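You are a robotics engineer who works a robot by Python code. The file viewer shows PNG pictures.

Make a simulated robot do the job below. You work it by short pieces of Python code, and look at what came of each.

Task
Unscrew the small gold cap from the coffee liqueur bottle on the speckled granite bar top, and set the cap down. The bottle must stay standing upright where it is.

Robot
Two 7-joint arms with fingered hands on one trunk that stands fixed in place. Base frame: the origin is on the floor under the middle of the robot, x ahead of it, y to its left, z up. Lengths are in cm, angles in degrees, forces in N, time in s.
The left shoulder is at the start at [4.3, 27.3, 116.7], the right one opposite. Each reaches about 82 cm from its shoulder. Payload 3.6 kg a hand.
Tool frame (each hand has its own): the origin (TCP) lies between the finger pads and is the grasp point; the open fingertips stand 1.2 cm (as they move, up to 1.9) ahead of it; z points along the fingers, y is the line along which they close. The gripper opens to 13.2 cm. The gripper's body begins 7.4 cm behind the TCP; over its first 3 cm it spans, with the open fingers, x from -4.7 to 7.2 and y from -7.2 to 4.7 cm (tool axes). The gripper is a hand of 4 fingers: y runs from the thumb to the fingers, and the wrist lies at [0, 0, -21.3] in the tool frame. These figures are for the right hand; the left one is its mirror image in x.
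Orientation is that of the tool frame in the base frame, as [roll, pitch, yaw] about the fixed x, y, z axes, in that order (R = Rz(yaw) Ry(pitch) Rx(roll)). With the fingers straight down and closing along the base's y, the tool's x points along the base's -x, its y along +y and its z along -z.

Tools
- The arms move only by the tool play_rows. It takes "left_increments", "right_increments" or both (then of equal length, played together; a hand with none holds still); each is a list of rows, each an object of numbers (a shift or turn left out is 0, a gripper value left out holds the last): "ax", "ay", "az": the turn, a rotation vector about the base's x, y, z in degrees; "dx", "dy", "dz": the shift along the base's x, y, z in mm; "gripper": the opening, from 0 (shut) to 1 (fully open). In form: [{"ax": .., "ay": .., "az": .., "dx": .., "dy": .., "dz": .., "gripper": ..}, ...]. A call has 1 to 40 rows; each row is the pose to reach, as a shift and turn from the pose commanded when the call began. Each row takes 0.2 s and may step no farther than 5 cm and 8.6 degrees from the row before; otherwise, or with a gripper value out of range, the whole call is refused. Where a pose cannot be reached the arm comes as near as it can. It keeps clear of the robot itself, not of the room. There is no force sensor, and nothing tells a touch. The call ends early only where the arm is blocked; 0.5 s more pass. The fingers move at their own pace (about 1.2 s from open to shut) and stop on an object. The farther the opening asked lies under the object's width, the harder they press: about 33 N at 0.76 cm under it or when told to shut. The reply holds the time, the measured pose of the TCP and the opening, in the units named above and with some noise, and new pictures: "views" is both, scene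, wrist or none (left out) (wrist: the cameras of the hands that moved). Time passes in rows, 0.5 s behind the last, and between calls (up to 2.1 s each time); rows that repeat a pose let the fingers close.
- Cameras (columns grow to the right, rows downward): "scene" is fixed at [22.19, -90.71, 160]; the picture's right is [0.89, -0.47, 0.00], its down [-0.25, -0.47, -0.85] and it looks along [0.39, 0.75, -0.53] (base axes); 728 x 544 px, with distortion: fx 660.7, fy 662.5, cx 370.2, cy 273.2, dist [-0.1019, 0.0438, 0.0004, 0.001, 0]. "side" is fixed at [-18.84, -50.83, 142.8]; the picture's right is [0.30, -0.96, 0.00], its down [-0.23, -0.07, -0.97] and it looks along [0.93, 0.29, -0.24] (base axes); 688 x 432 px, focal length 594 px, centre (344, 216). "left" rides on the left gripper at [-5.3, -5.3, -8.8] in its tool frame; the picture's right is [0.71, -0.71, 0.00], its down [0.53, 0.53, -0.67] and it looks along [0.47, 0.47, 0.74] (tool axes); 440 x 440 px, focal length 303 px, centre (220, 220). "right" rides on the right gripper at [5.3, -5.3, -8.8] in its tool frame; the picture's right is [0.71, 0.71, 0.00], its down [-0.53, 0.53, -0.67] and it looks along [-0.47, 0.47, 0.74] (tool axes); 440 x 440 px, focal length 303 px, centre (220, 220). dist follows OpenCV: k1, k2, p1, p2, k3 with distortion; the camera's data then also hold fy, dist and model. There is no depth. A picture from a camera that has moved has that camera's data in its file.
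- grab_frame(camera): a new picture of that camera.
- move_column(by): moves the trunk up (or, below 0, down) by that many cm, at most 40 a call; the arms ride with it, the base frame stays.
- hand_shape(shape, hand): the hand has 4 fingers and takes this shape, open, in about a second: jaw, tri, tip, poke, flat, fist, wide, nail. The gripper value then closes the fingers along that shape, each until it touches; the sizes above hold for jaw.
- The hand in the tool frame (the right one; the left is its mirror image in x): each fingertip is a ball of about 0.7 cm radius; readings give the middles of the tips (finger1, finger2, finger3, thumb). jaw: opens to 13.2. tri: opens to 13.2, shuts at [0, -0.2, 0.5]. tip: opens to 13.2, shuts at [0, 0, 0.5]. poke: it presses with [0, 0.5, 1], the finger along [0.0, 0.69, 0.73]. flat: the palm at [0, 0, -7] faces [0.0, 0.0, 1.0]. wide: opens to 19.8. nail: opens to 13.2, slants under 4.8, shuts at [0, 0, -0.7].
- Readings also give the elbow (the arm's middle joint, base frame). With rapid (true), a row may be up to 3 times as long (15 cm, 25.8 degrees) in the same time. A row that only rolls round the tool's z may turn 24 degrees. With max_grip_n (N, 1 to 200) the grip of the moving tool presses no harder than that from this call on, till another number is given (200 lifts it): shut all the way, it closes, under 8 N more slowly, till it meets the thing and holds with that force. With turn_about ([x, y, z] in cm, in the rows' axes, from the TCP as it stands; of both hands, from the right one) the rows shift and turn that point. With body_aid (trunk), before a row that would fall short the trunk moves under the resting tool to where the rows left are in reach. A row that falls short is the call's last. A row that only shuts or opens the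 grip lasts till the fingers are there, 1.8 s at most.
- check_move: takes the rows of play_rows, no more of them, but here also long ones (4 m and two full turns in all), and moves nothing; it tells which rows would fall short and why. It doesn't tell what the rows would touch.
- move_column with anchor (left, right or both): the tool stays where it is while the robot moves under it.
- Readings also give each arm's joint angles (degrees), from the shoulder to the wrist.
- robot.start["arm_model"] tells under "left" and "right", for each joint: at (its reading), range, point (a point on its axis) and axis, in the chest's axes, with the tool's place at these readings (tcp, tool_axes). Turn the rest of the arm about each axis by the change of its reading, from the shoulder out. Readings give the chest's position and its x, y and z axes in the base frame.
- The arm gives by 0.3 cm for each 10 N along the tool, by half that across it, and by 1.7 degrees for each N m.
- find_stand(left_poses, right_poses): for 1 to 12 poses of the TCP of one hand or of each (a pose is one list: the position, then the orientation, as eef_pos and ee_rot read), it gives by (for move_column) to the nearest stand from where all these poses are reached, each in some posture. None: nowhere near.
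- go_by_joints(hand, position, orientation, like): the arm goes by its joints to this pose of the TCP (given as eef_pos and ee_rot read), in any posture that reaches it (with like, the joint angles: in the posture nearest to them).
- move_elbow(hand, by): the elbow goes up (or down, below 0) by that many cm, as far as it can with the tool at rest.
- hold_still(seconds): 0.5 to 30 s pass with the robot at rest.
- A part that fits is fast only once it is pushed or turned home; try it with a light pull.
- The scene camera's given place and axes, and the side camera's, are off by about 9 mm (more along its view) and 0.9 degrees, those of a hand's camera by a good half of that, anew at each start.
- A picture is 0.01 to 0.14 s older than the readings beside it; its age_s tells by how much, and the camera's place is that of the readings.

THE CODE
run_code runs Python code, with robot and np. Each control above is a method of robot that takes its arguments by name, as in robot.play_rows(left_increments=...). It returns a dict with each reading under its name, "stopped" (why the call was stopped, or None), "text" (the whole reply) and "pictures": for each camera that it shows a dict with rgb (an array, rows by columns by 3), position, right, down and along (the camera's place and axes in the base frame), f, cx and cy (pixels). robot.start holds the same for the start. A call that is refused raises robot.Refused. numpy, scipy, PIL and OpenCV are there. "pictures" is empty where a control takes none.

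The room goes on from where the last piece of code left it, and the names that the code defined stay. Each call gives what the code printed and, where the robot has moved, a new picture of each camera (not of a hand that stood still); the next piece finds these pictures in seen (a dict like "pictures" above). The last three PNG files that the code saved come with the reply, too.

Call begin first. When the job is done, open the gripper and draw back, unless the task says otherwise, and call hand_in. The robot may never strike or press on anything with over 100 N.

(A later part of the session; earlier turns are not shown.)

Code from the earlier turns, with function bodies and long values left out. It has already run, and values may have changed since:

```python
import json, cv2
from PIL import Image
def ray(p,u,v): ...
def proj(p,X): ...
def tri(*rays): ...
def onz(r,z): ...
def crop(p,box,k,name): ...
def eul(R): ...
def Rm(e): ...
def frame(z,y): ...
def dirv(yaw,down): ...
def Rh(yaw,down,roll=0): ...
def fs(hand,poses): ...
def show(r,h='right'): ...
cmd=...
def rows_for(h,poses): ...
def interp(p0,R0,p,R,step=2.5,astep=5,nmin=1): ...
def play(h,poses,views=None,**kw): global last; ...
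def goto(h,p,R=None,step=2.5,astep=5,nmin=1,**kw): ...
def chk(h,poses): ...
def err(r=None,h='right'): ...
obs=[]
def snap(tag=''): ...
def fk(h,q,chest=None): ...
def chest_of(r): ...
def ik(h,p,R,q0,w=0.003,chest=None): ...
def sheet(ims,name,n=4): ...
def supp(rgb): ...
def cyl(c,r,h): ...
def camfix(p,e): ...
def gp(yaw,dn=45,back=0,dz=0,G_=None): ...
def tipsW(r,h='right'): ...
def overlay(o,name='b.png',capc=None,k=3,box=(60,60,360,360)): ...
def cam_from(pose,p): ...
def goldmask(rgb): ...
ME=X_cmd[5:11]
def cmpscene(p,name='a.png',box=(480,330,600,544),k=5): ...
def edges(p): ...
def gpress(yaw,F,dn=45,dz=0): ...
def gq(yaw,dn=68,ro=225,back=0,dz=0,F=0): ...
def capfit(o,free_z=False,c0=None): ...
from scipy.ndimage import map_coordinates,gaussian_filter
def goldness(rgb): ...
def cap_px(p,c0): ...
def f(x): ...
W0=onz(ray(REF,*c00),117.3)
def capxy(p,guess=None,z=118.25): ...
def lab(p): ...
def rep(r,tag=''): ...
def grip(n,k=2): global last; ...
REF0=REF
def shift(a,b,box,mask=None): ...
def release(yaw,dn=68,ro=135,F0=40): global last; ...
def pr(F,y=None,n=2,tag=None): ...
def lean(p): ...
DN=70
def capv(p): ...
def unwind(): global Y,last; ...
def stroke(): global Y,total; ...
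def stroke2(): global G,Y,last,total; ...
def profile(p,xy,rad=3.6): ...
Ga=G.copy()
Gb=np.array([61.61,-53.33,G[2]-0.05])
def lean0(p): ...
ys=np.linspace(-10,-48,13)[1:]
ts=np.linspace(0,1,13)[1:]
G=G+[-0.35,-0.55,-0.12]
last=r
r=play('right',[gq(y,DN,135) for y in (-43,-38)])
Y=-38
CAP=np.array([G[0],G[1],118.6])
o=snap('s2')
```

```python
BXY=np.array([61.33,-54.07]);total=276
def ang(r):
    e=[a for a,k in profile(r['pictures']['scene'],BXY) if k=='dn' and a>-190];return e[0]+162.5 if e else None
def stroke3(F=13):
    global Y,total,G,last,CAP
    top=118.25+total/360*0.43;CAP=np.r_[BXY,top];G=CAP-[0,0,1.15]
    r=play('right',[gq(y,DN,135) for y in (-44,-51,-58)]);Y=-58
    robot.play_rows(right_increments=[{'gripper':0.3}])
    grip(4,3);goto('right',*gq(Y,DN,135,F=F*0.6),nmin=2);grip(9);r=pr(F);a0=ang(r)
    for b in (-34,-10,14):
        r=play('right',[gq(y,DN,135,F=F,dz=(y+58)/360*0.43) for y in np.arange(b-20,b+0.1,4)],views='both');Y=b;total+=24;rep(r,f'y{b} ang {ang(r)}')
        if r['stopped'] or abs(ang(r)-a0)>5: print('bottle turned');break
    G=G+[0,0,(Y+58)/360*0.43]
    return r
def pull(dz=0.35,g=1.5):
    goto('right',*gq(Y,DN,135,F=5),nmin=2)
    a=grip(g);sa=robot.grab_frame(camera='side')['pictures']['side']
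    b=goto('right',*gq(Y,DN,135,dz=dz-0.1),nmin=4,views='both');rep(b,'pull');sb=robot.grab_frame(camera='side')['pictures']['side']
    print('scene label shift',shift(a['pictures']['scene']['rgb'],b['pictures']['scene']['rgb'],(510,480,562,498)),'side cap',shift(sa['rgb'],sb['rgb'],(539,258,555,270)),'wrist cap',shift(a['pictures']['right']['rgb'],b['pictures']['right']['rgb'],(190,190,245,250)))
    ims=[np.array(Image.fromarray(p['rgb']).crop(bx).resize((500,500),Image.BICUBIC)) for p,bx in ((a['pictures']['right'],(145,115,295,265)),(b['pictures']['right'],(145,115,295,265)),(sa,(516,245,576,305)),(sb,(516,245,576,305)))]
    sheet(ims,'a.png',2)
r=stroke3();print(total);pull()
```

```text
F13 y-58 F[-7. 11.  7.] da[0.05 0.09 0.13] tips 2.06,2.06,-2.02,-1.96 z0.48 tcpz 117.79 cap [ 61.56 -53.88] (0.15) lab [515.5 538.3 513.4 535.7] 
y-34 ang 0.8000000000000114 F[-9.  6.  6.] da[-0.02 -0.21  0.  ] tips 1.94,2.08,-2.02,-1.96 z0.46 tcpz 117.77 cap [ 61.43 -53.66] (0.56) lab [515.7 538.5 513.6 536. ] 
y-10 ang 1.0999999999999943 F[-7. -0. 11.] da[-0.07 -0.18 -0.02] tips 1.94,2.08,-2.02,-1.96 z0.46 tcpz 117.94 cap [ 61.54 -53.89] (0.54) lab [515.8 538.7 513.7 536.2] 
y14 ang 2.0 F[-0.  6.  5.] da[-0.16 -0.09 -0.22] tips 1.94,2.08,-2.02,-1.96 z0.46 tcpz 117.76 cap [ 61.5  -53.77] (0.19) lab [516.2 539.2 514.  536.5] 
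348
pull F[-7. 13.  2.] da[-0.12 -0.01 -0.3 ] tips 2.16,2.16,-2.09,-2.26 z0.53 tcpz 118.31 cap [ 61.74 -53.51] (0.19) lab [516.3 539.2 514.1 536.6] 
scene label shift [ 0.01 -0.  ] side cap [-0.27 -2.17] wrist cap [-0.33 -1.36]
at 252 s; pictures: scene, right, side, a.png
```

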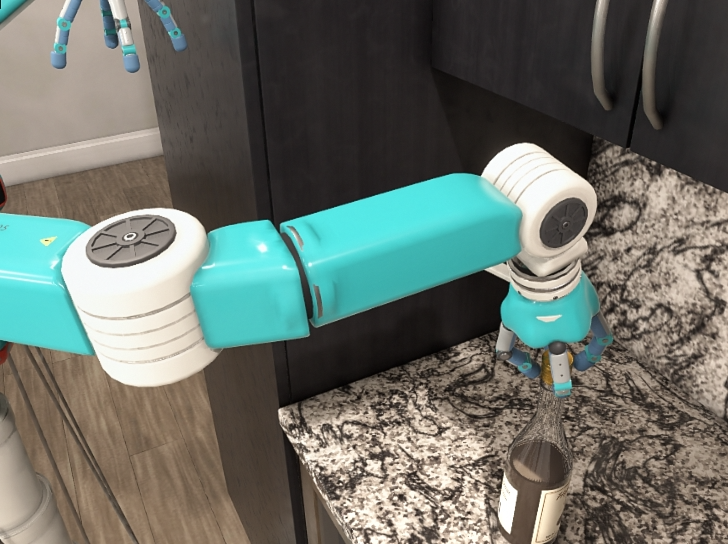

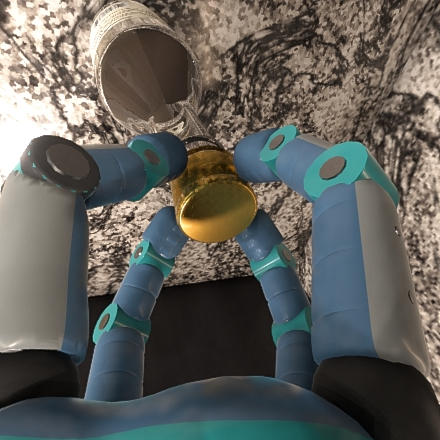

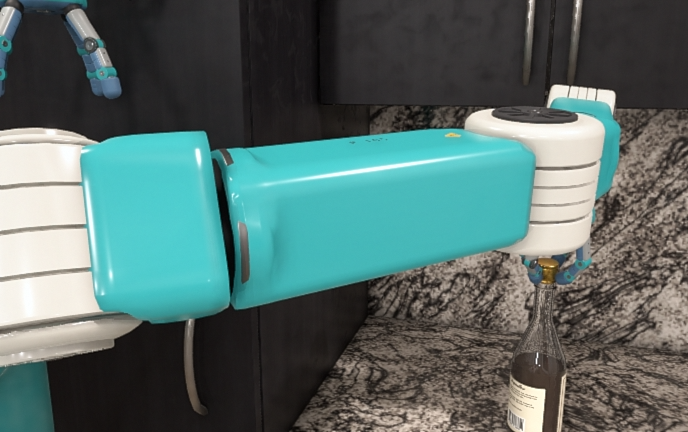

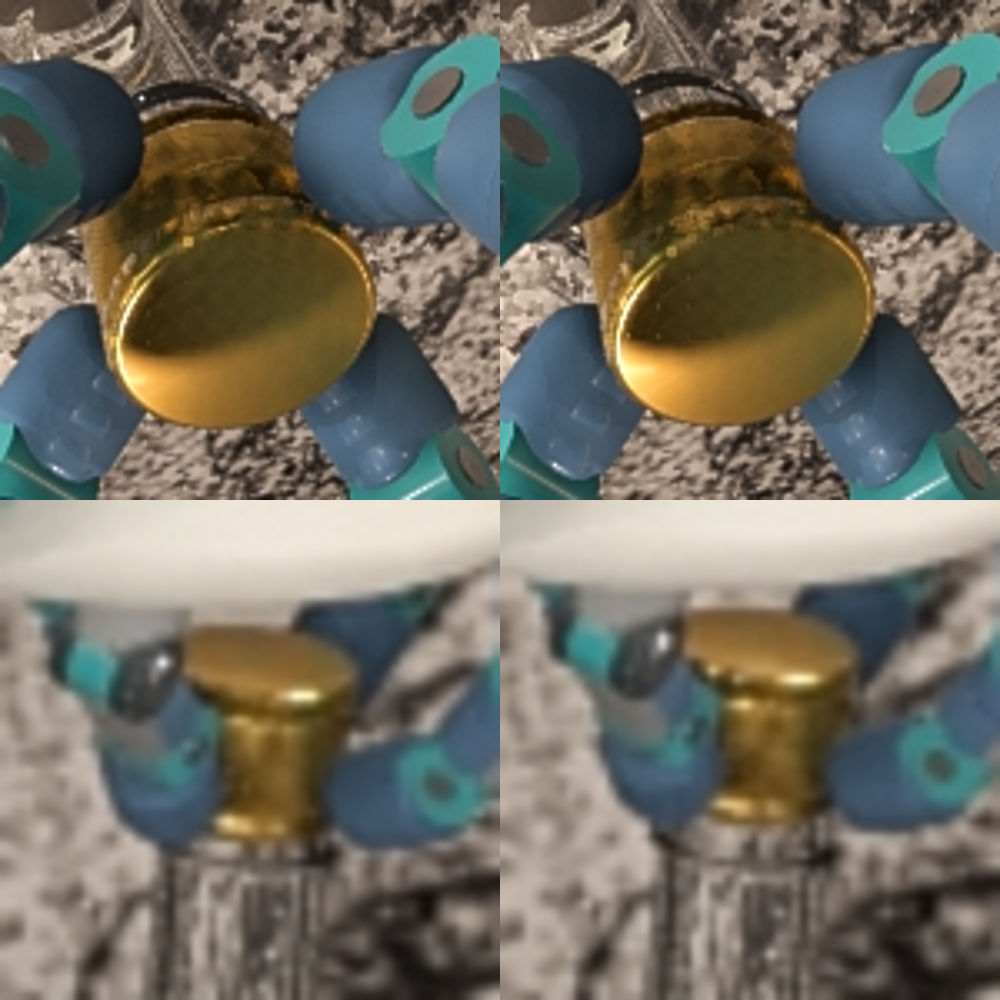

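```python
a=grip(3);ref=a['pictures']['scene']['rgb']
for dz in (0.7,1.3,2.0,2.8,3.6):
    r=goto('right',*gq(Y,DN,135,dz=dz),nmin=4,views='both');s_=shift(ref,r['pictures']['scene']['rgb'],(510,480,562,498));show(r);print(dz,'bottle shift',s_)
    if np.abs(s_).max()>0.8 or r['stopped']: break
crop(r['pictures']['scene'],(480,290,630,450),5,'a.png')
```

```text
t 254.0 stop None right [61.01, -53.95, 118.75] [165.5, -13.9, 60.5] w 2.94
   tips [[2.16, 0.01, 0.45], [-0.01, 2.1, 0.51], [-2.11, -0.02, 0.56], [0.03, -2.12, 0.53]] q [72.3, 66.8, -59.5, 47.3, -86.4, 76.7, -153.7] elbow [25.55, -50.57, 136.29]
0.7 bottle shift [-0. -0.]
t 255.0 stop None right [61.07, -54.13, 119.14] [165.5, -13.9, 60.5] w 2.94
   tips [[2.16, 0.01, 0.45], [-0.01, 2.1, 0.51], [-2.11, -0.02, 0.56], [0.03, -2.12, 0.53]] q [73.0, 66.8, -59.5, 47.0, -86.5, 77.3, -153.7] elbow [25.45, -50.36, 136.03]
1.3 bottle shift [-0.01 -0.  ]
t 256.2 stop None right [61.06, -53.93, 120.07] [165.5, -13.9, 60.6] w 2.94
   tips [[2.16, 0.01, 0.45], [-0.01, 2.1, 0.51], [-2.11, -0.02, 0.56], [0.03, -2.12, 0.53]] q [73.8, 66.8, -59.5, 46.6, -86.5, 78.2, -153.9] elbow [25.78, -50.4, 136.62]
2.0 bottle shift [-0.01 -0.  ]
t 257.5 stop None right [61.13, -53.94, 120.83] [165.5, -13.9, 60.5] w 2.94
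   tips [[2.16, 0.01, 0.45], [-0.01, 2.1, 0.51], [-2.11, -0.02, 0.56], [0.03, -2.12, 0.53]] q [74.8, 66.8, -59.5, 46.1, -86.6, 79.0, -154.0] elbow [25.66, -50.16, 137.0]
2.8 bottle shift [0. 0.]
t 258.7 stop None right [61.11, -54.17, 121.58] [165.5, -13.9, 60.5] w 2.94
   tips [[2.16, 0.01, 0.45], [-0.01, 2.1, 0.51], [-2.11, -0.02, 0.56], [0.03, -2.12, 0.53]] q [75.8, 66.8, -59.5, 45.4, -86.7, 80.0, -154.2] elbow [25.9, -50.29, 137.54]
3.6 bottle shift [-0.  0.]
at 259 s; pictures: scene, right, side, a.png
```

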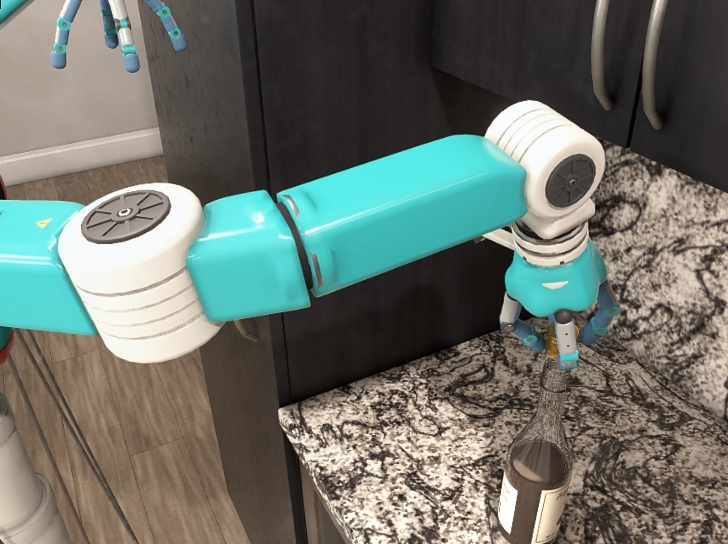

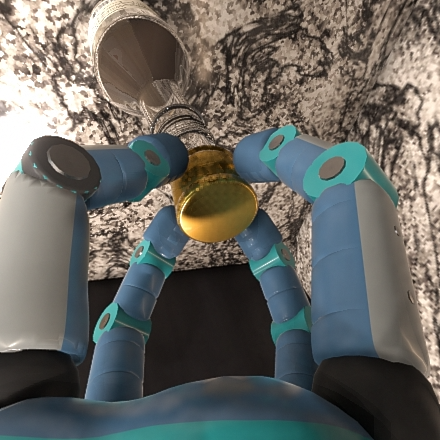

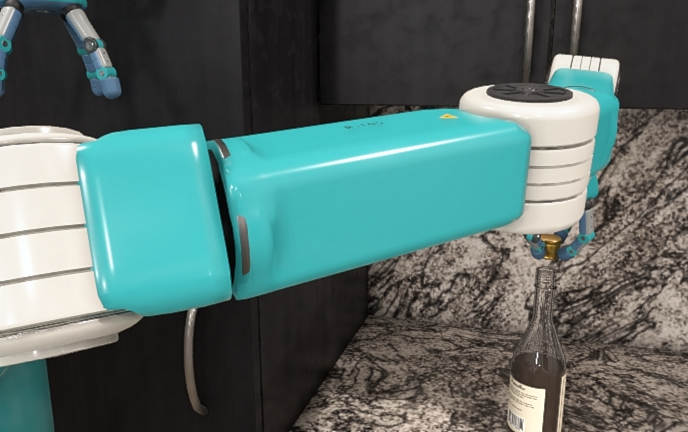

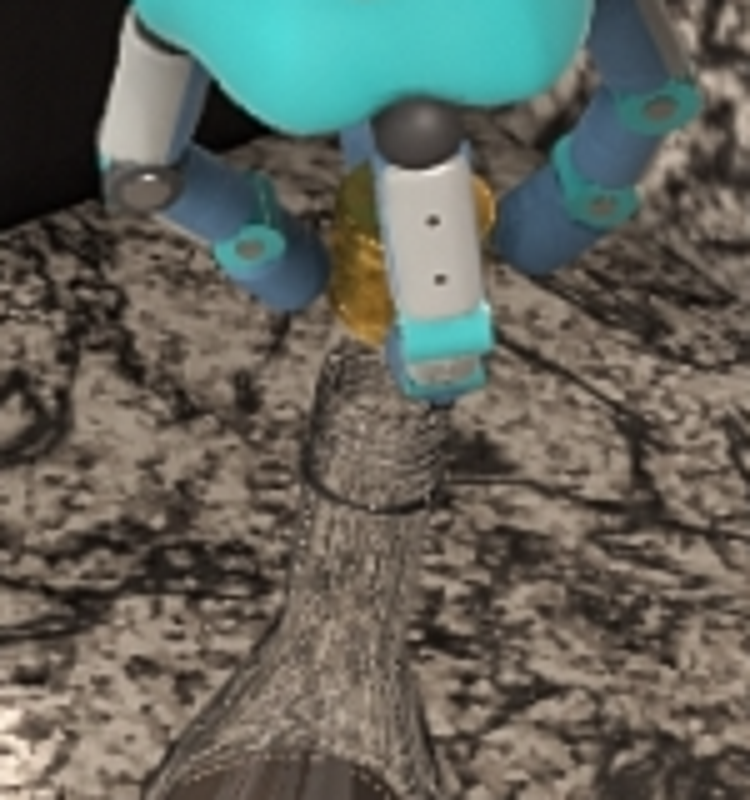

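```python
r=goto('right',*gq(Y,DN,135,dz=4.6),nmin=2);grip(4)
held=snap('held');print(capfit(held,True,np.r_[BXY,123.2]))
Rp=Rh(-15,DN,135)
r=goto('right',[52,-41,122.5],Rp,step=2);show(r);err();over=snap('over')
sift=cv2.SIFT_create(3000)
def counter_pts(o1,o2):
    P=[camfix(cam_from(o['cmd'],o['pics']['right']),ME) for o in (o1,o2)]
    kd=[sift.detectAndCompute(cv2.resize(cv2.cvtColor(p['rgb'],cv2.COLOR_RGB2GRAY),None,fx=2,fy=2,interpolation=cv2.INTER_CUBIC),None) for p in P]
    out=[]
    for m,n in cv2.BFMatcher().knnMatch(kd[0][1],kd[1][1],k=2):
        if m.distance<0.7*n.distance:
            a=np.array(kd[0][0][m.queryIdx].pt)/2-0.25;b=np.array(kd[1][0][m.trainIdx].pt)/2-0.25
            Xp,e=tri(ray(P[0],*a),ray(P[1],*b))
            if e[0]<0.3 and 44<Xp[0]<90 and 80<Xp[2]<100: out.append(Xp)
    return np.array(out)
O={o['tag']:o for o in obs}
for a,b in (('held','over'),('v15_45','v-60_45'),('v15_20','v-60_20'),('v15_45','v-60_20'),('j1','over'),('j0','over'),('v-24_45','over'),('s0','over')):
    q=counter_pts(O[a],O[b])
    if len(q)>3: print(a,b,len(q),np.median(q,0).round(2),np.percentile(q[:,2],[25,75]).round(2))
```

```text
(array([ 61.57, -54.26, 123.18]), np.float64(0.69))
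t 262.5 stop None right [51.88, -40.84, 122.61] [165.6, -13.8, 31.9] w 3.11
   tips [[2.16, 0.01, 0.45], [0.0, 2.04, 0.45], [-2.02, 0.0, 0.59], [0.06, -2.16, 0.41]] q [74.0, 79.9, -60.8, 100.1, -96.5, 83.4, -82.4] elbow [20.13, -54.27, 139.41]
   meas-cmd [-0.12  0.16  0.11] [-0.08  0.18  0.13]
held over 67 [ 76.02 -55.58  92.8 ] [92.71 92.9 ]
v15_45 v-60_45 450 [ 58.09 -65.21  92.14] [92.06 92.23]
v15_20 v-60_20 88 [ 68.83 -68.94  91.89] [91.83 91.94]
v15_45 v-60_20 326 [ 56.48 -70.78  92.04] [91.9  92.14]
j1 over 233 [ 57.9  -65.77  93.12] [93.05 93.16]
j0 over 503 [ 57.13 -50.8   93.79] [93.71 93.91]
v-24_45 over 451 [ 57.96 -51.19  93.18] [93.1  93.26]
s0 over 199 [ 54.5  -50.71  92.89] [92.82 92.92]
at 263 s; pictures: scene, right, side
```

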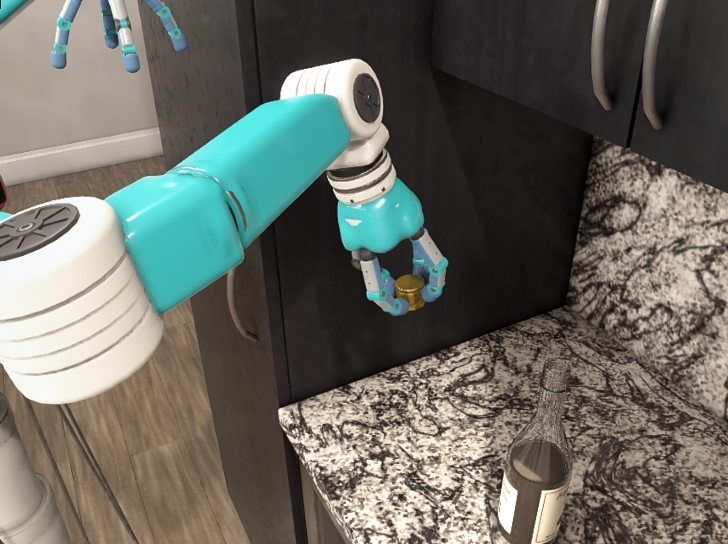

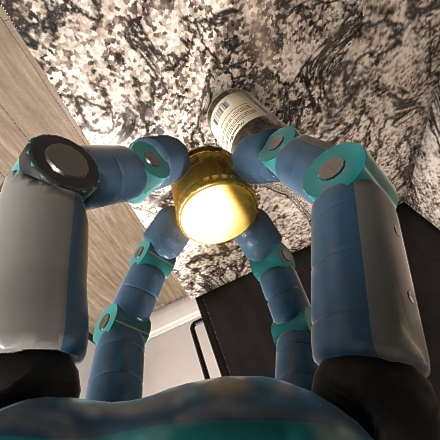

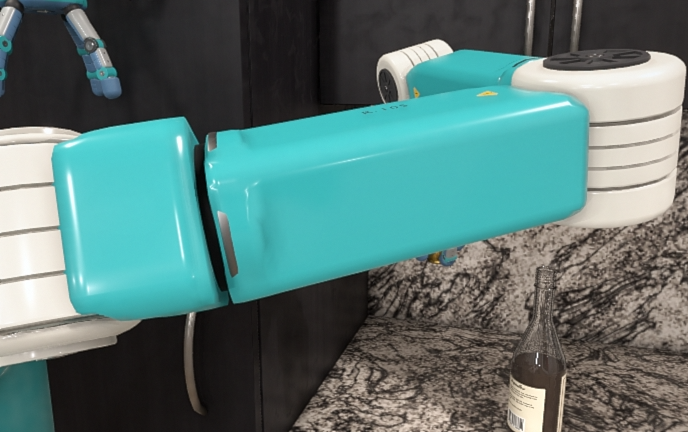

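```python
r=robot.move_column(by=-12);last=r;show(r);show(r,'left')
cmd['right'][0]=cmd['right'][0]+[0,0,-12];err()
print(chk('right',[(np.array([52,-41,z]),Rp) for z in (105,100,93.5)]))
r=goto('right',[52,-38,101],step=1.5);show(r);err();c1=snap('c1')
r=goto('right',[52,-42,101],step=1.5);c2=snap('c2')
r=goto('right',[55,-40,101],step=1.5);c3=snap('c3')
r=goto('right',[52.5,-40,99],step=1.5);c4=snap('c4')
for a,b in ((c1,c2),(c1,c3),(c2,c3),(c4,over),(c1,over)):
    q=counter_pts(a,b)
    if len(q)>3: print(a['tag'],b['tag'],len(q),np.median(q,0).round(2),np.percentile(q[:,2],[25,75]).round(2))
```

```text
t 264.8 stop None right [51.9, -40.96, 110.65] [165.7, -13.8, 32.0] w 3.08
   tips [[2.16, 0.01, 0.45], [0.0, 2.04, 0.45], [-2.02, 0.0, 0.59], [0.06, -2.16, 0.41]] q [65.8, 77.2, -48.6, 100.3, -100.5, 88.7, -83.1] elbow [20.82, -54.45, 125.05]
t 264.8 stop None left [32.75, -2.87, 129.9] [-180.0, -0.1, -180.0] w 13.2
   tips [[-7.29, -0.05, 0.52], [0.08, 7.29, 0.45], [7.24, 0.0, 0.54], [-0.01, -7.31, 0.44]] q [118.8, 24.4, -56.8, 80.9, -62.5, 109.6, 1.7] elbow [30.61, 23.95, 140.46]
   meas-cmd [-0.1   0.04  0.15] [0.01 0.23 0.25]
every row is in reach
right fingertips at the last pose, as now bent (base frame): [[53.8, -39.9, 93.6], [53.0, -42.8, 93.7], [50.4, -42.0, 92.6], [51.1, -39.2, 92.7]]
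t 266.5 stop None right [51.93, -37.78, 100.98] [165.7, -13.8, 32.0] w 3.08
   tips [[2.16, 0.01, 0.45], [0.0, 2.04, 0.45], [-2.02, 0.0, 0.59], [0.06, -2.16, 0.41]] q [58.1, 71.5, -53.4, 103.7, -110.3, 80.8, -75.6] elbow [21.71, -53.66, 120.82]
   meas-cmd [-0.07  0.22 -0.02] [0.01 0.23 0.25]
c1 c2 552 [ 53.67 -54.52  93.13] [93.01 93.41]
c1 c3 702 [ 55.81 -46.26  92.43] [92.29 92.52]
c2 c3 503 [ 53.3  -55.46  92.24] [92.15 92.37]
c4 over 68 [ 54.2  -40.73  92.75] [92.58 92.84]
c1 over 51 [ 57.66 -42.79  92.83] [92.78 92.87]
at 271 s; pictures: scene, right, left, side
```

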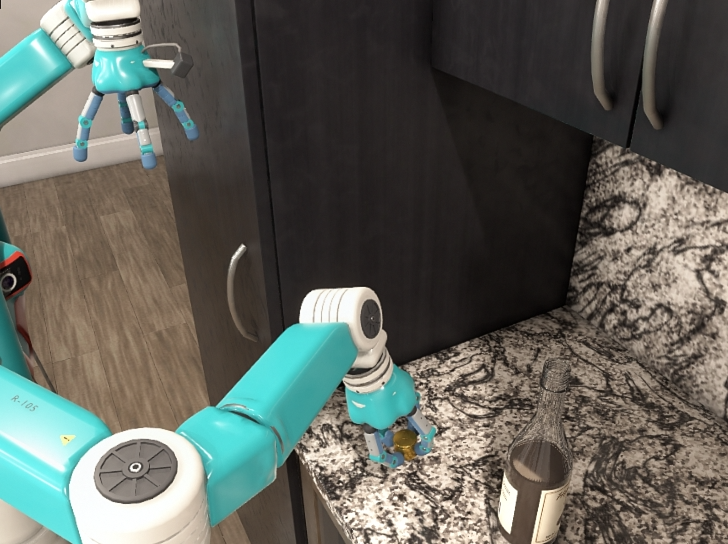

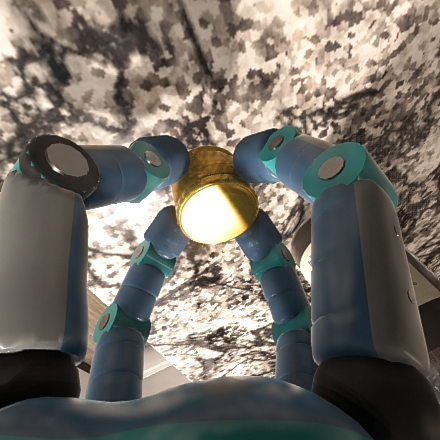

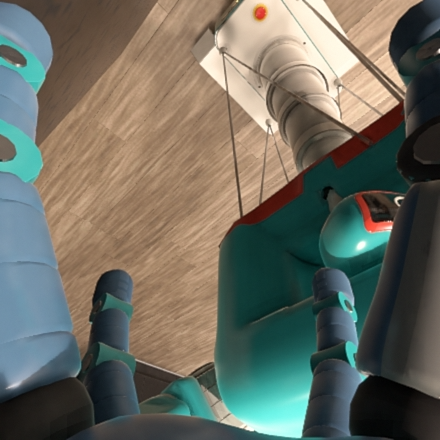

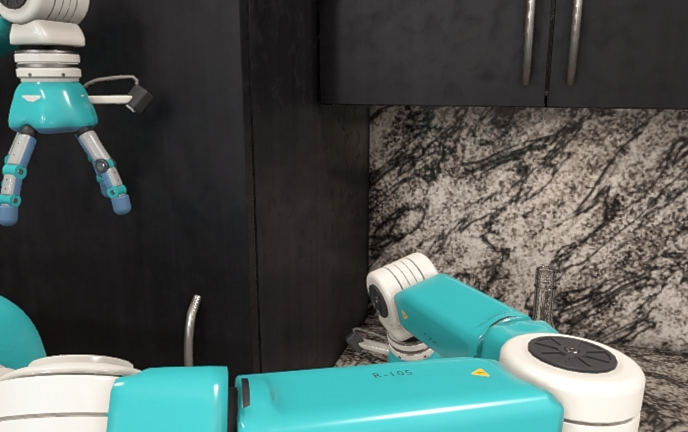

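```python
r=goto('right',[53,-40,95.6],step=1.0,views='both');prev=r['pictures']['right']['rgb'];first=prev
for z in np.arange(95.35,93.6,-0.25):
    r=goto('right',[53,-40,z],nmin=2,views='both');im=r['pictures']['right']['rgb']
    bg=shift(prev,im,(120,20,320,110));cp=shift(first,im,(185,205,250,250));prev=im
    print(round(z,2),'meas',r['right_eef_pos'][2],'bg',bg,'cap',cp,[t[2] for t in r['right_fingertips']])
    if np.hypot(*cp)>1.5 or r['right_eef_pos'][2]-z>0.3: break
crop(r['pictures']['scene'],(350,420,470,520),7,'a.png')
```

```text
95.35 meas 95.33 bg [2.5  1.97] cap [0.54 1.53] [0.45, 0.45, 0.59, 0.41]
at 273 s; pictures: scene, right, side, a.png
```

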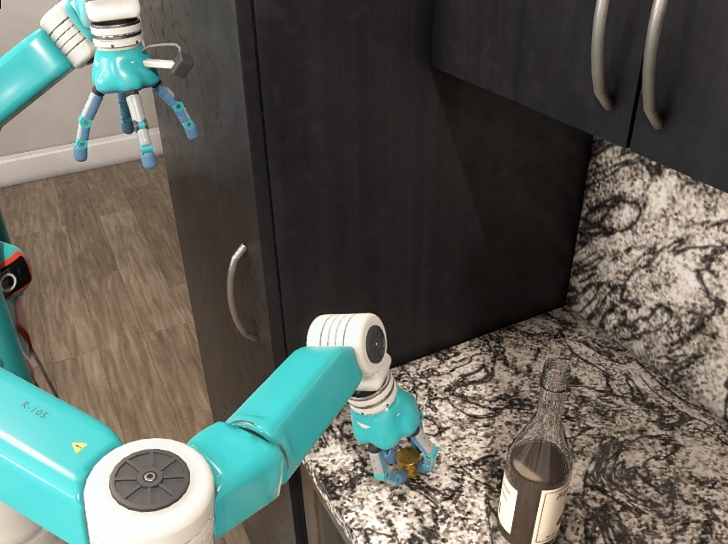

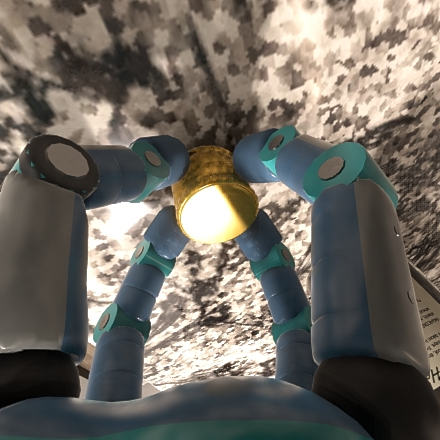

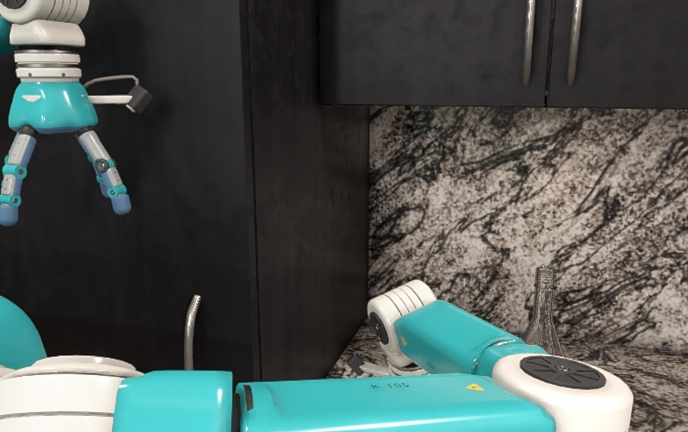

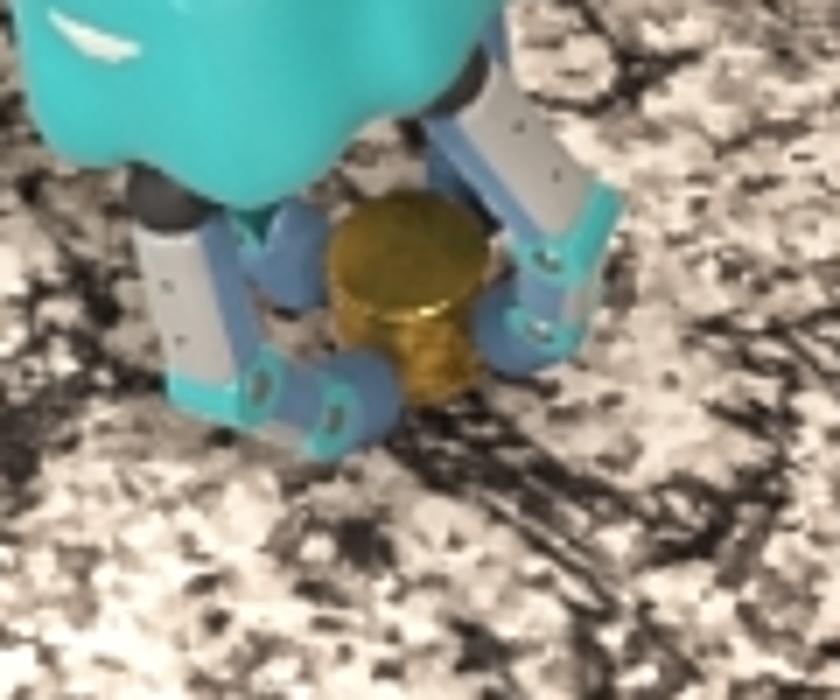

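```python
def capedge(im):
    m=goldmask(im);v,u=np.nonzero(m);return round(float(np.percentile(v,99.8)),1),round(float(np.percentile(v,0.2)),1)
print(capedge(first),capedge(prev))
for z in np.arange(95.1,93.6,-0.25):
    r=goto('right',[53,-40,z],nmin=2,views='both');im=r['pictures']['right']['rgb']
    bg=shift(prev,im,(120,20,320,110));prev=im
    print(round(z,2),'meas',r['right_eef_pos'][2],'bg',bg,'cap',capedge(im),[t[2] for t in r['right_fingertips']])
    if r['right_eef_pos'][2]-z>0.28: break
crop(r['pictures']['scene'],(350,420,470,520),7,'a.png')
```

```text
(231.3, 146.0) (235.0, 145.0)
95.1 meas 95.13 bg [3.17 2.57] cap (231.2, 145.0) [0.45, 0.45, 0.59, 0.41]
94.85 meas 94.91 bg [2.57 0.82] cap (229.0, 145.0) [0.5, 0.45, 0.59, 0.5]
94.6 meas 94.65 bg [0.91 3.97] cap (235.0, 146.0) [0.41, 0.45, 0.59, 0.5]
94.35 meas 94.34 bg [4.45 2.36] cap (234.0, 150.0) [0.41, 0.45, 0.59, 0.5]
94.1 meas 94.29 bg [-0.77  0.94] cap (234.0, 150.0) [0.41, 0.51, 0.59, 0.39]
93.85 meas 94.34 bg [0.38 0.47] cap (240.0, 150.0) [0.41, 0.51, 0.59, 0.39]
at 279 s; pictures: scene, right, side, a.png
```

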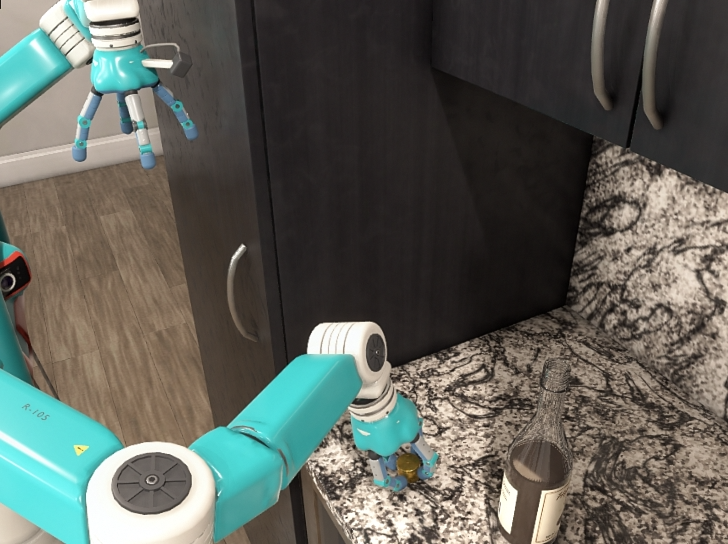

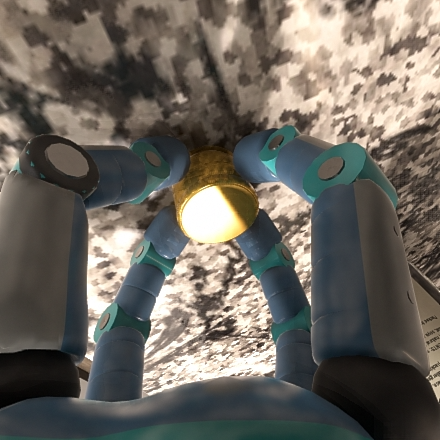

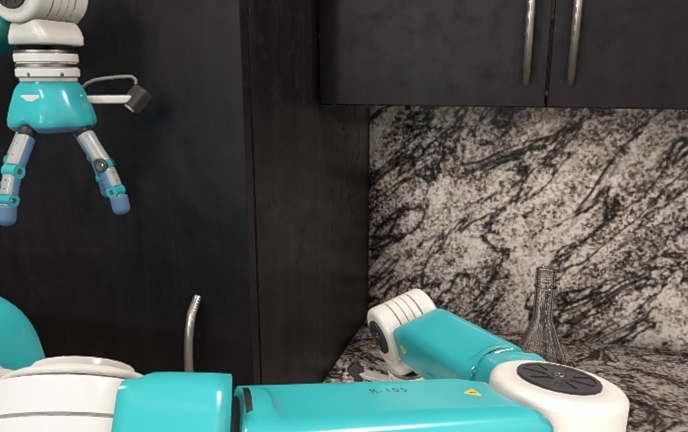

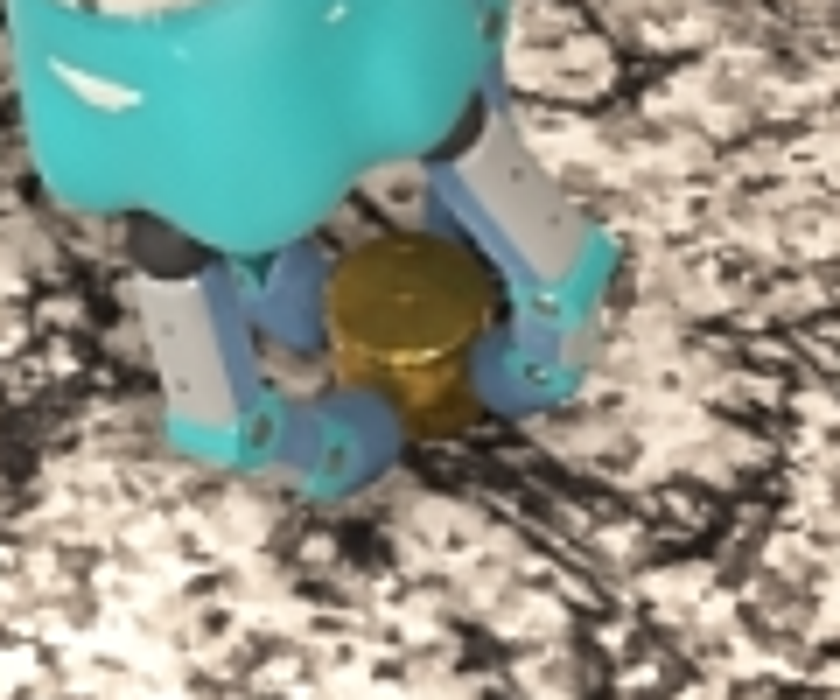

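```python
r=goto('right',[53,-40,94.45],nmin=2)
r=play('right',[(np.array([53,-40,z]),Rp,g) for z,g in ((94.5,0.27),(94.6,0.31),(94.75,0.36),(94.9,0.40),(94.9,0.40))],views='both');show(r)
r=goto('right',[53,-40,99],step=0.7,views='both');show(r)
r=goto('right',[51,-39,108],step=2,views='both');show(r)
crop(r['pictures']['scene'],(350,420,470,520),7,'a.png')
```

```text
t 281.5 stop None right [52.93, -39.84, 94.87] [165.7, -13.8, 32.0] w 5.19
   tips [[3.28, 0.0, 0.45], [-0.01, 3.24, 0.47], [-3.34, -0.01, 0.51], [0.06, -3.28, 0.6]] q [52.7, 69.3, -55.7, 98.0, -114.7, 73.2, -78.8] elbow [21.51, -53.31, 118.26]
t 283.0 stop None right [52.92, -39.84, 99.04] [165.7, -13.8, 32.0] w 5.14
   tips [[3.28, 0.0, 0.45], [-0.01, 3.24, 0.47], [-3.34, -0.01, 0.51], [0.06, -3.28, 0.6]] q [56.0, 71.5, -53.8, 99.6, -110.9, 77.3, -79.5] elbow [21.64, -53.94, 120.23]
t 284.6 stop None right [50.82, -38.88, 108.0] [165.7, -13.8, 32.0] w 5.14
   tips [[3.28, 0.0, 0.45], [-0.01, 3.24, 0.47], [-3.34, -0.01, 0.51], [0.06, -3.28, 0.6]] q [63.2, 76.2, -49.3, 105.3, -103.0, 87.2, -77.9] elbow [20.89, -54.44, 124.17]
at 285 s; pictures: scene, right, side, a.png
```

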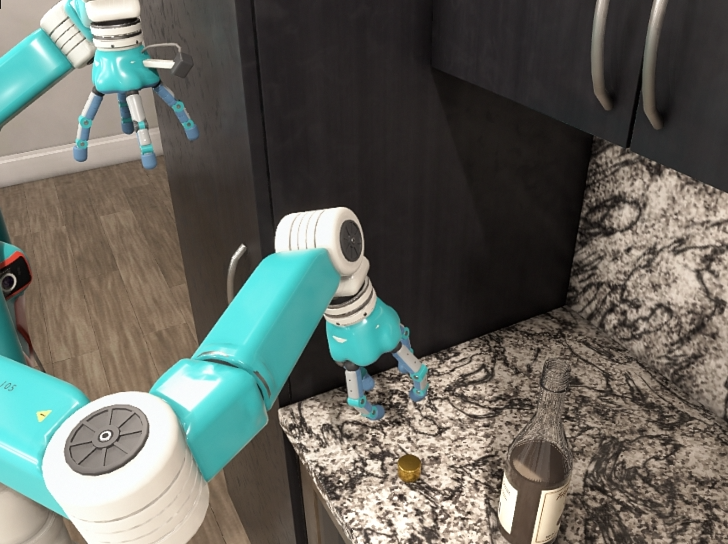

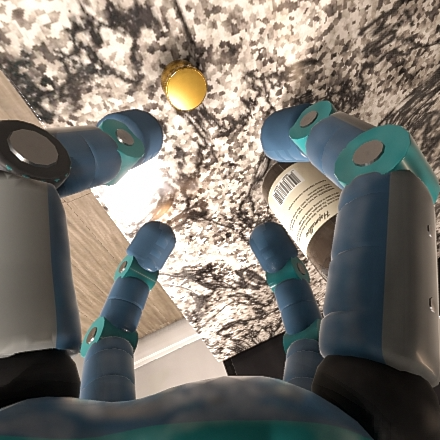

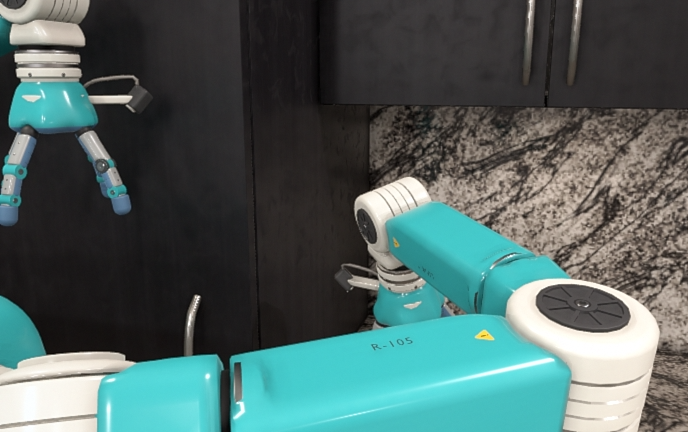

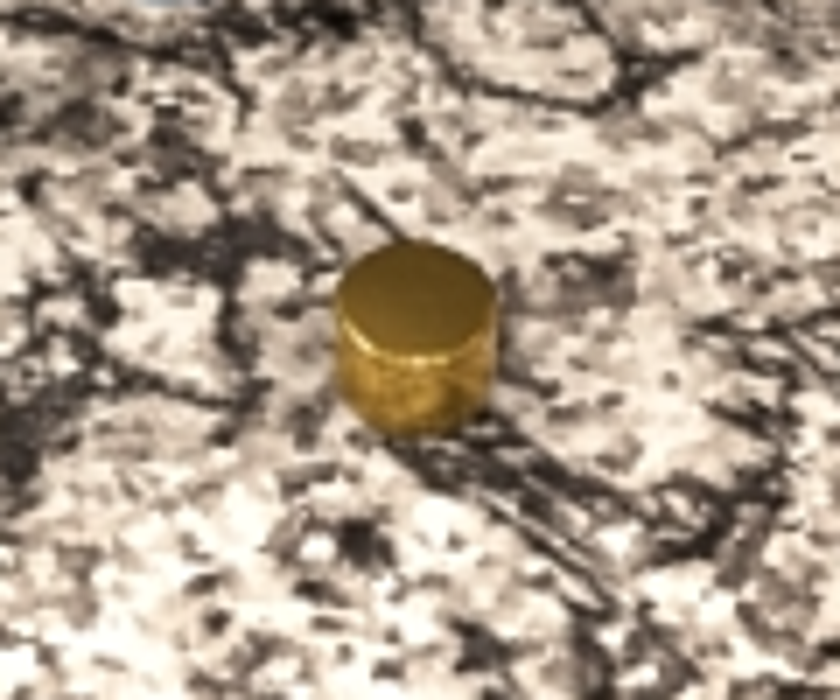

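```python
r=goto('right',[40,-42,118],Rh(-15,60,135),step=2.5);show(r)
r=robot.play_rows(right_increments=[{'gripper':1.0}],max_grip_n=200);show(r)
r=robot.hold_still(seconds=2);p=robot.grab_frame(camera='scene')['pictures']['scene']
print('bottle px shift',lean0(p),'angle',ang({'pictures':{'scene':p}}),'offset cm',np.round(np.linalg.norm(BXY-[61.62,-53.33]),1))
REF=REF0;cmpscene(p,box=(380,330,600,544),k=3)
```

```text
t 286.5 stop None right [39.95, -41.8, 118.04] [158.0, -20.4, 34.3] w 5.14
   tips [[3.28, 0.0, 0.45], [-0.01, 3.24, 0.47], [-3.34, -0.01, 0.51], [0.06, -3.28, 0.6]] q [60.1, 105.1, -37.1, 128.8, -89.7, 81.2, -74.2] elbow [7.57, -57.52, 132.08]
t 287.7 stop None right [39.82, -41.9, 118.12] [158.0, -20.4, 34.3] w 13.11
   tips [[7.33, -0.04, 0.45], [0.0, 7.28, 0.48], [-7.29, -0.01, 0.54], [0.04, -7.32, 0.49]] q [60.0, 105.3, -37.1, 128.8, -89.5, 81.1, -74.2] elbow [7.8, -57.59, 132.86]
bottle px shift {'liq': [1.48, 4.46], 'top': [2.86, 5.77], 'bot': [3.11, 2.84]} angle 1.9000000000000057 offset cm 0.8
at 290 s; pictures: scene, right, side, a.png
```

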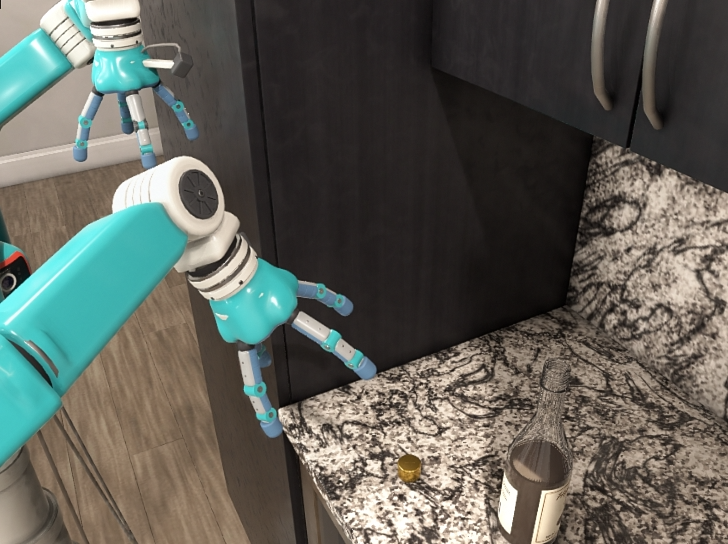

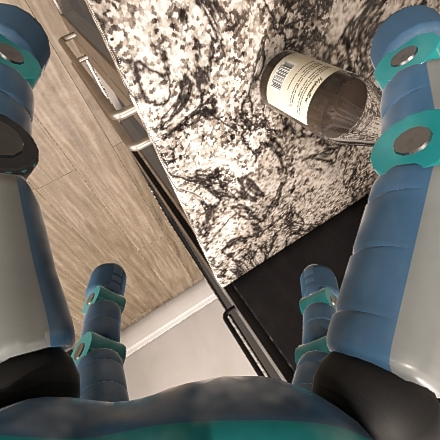

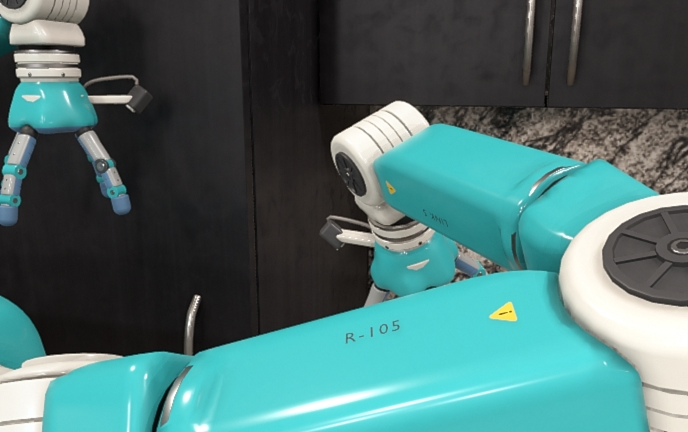

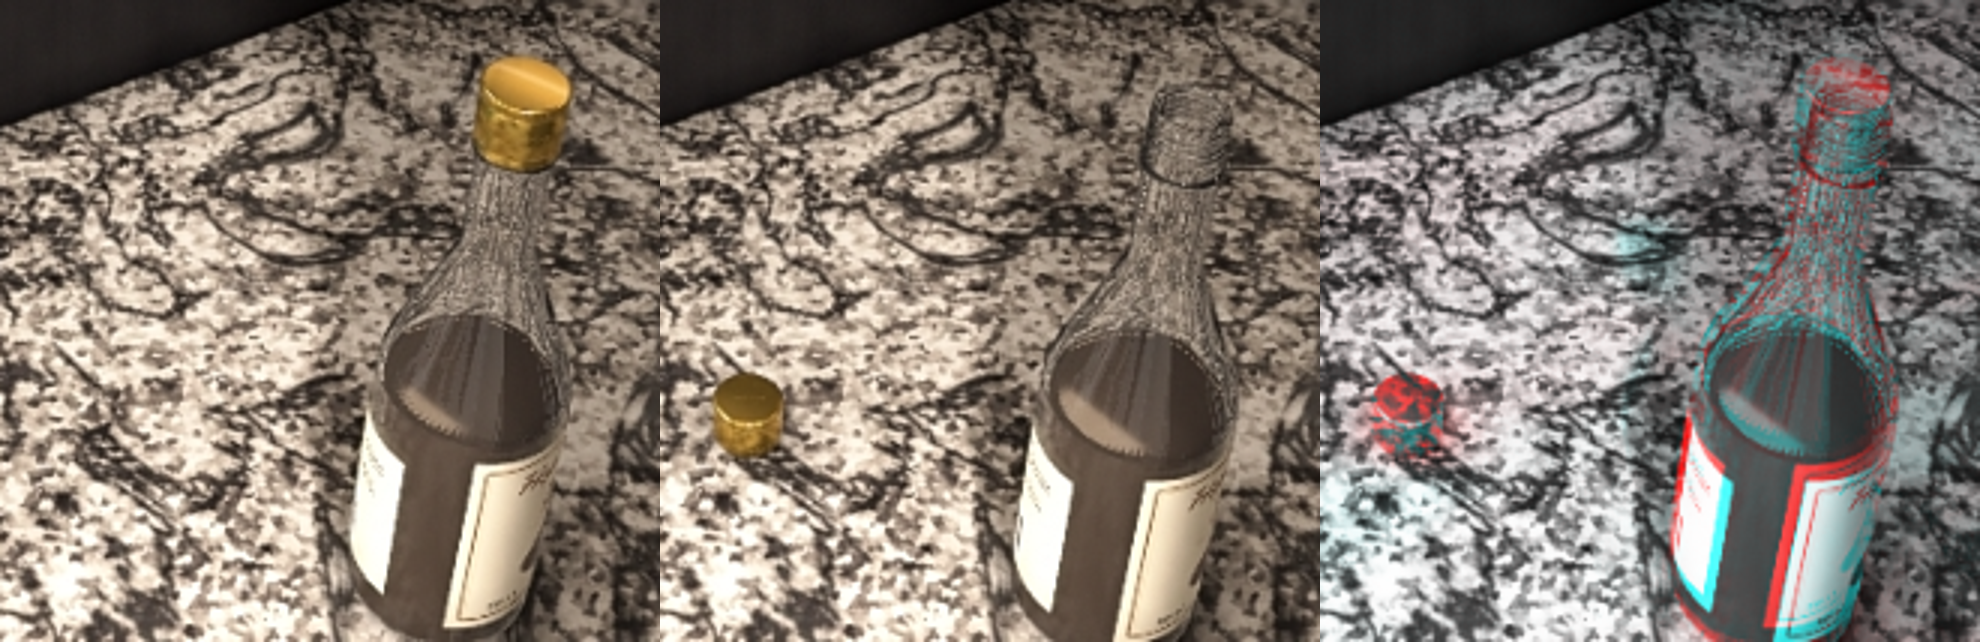

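Request:
hand_in()

```text
Handed in.
```

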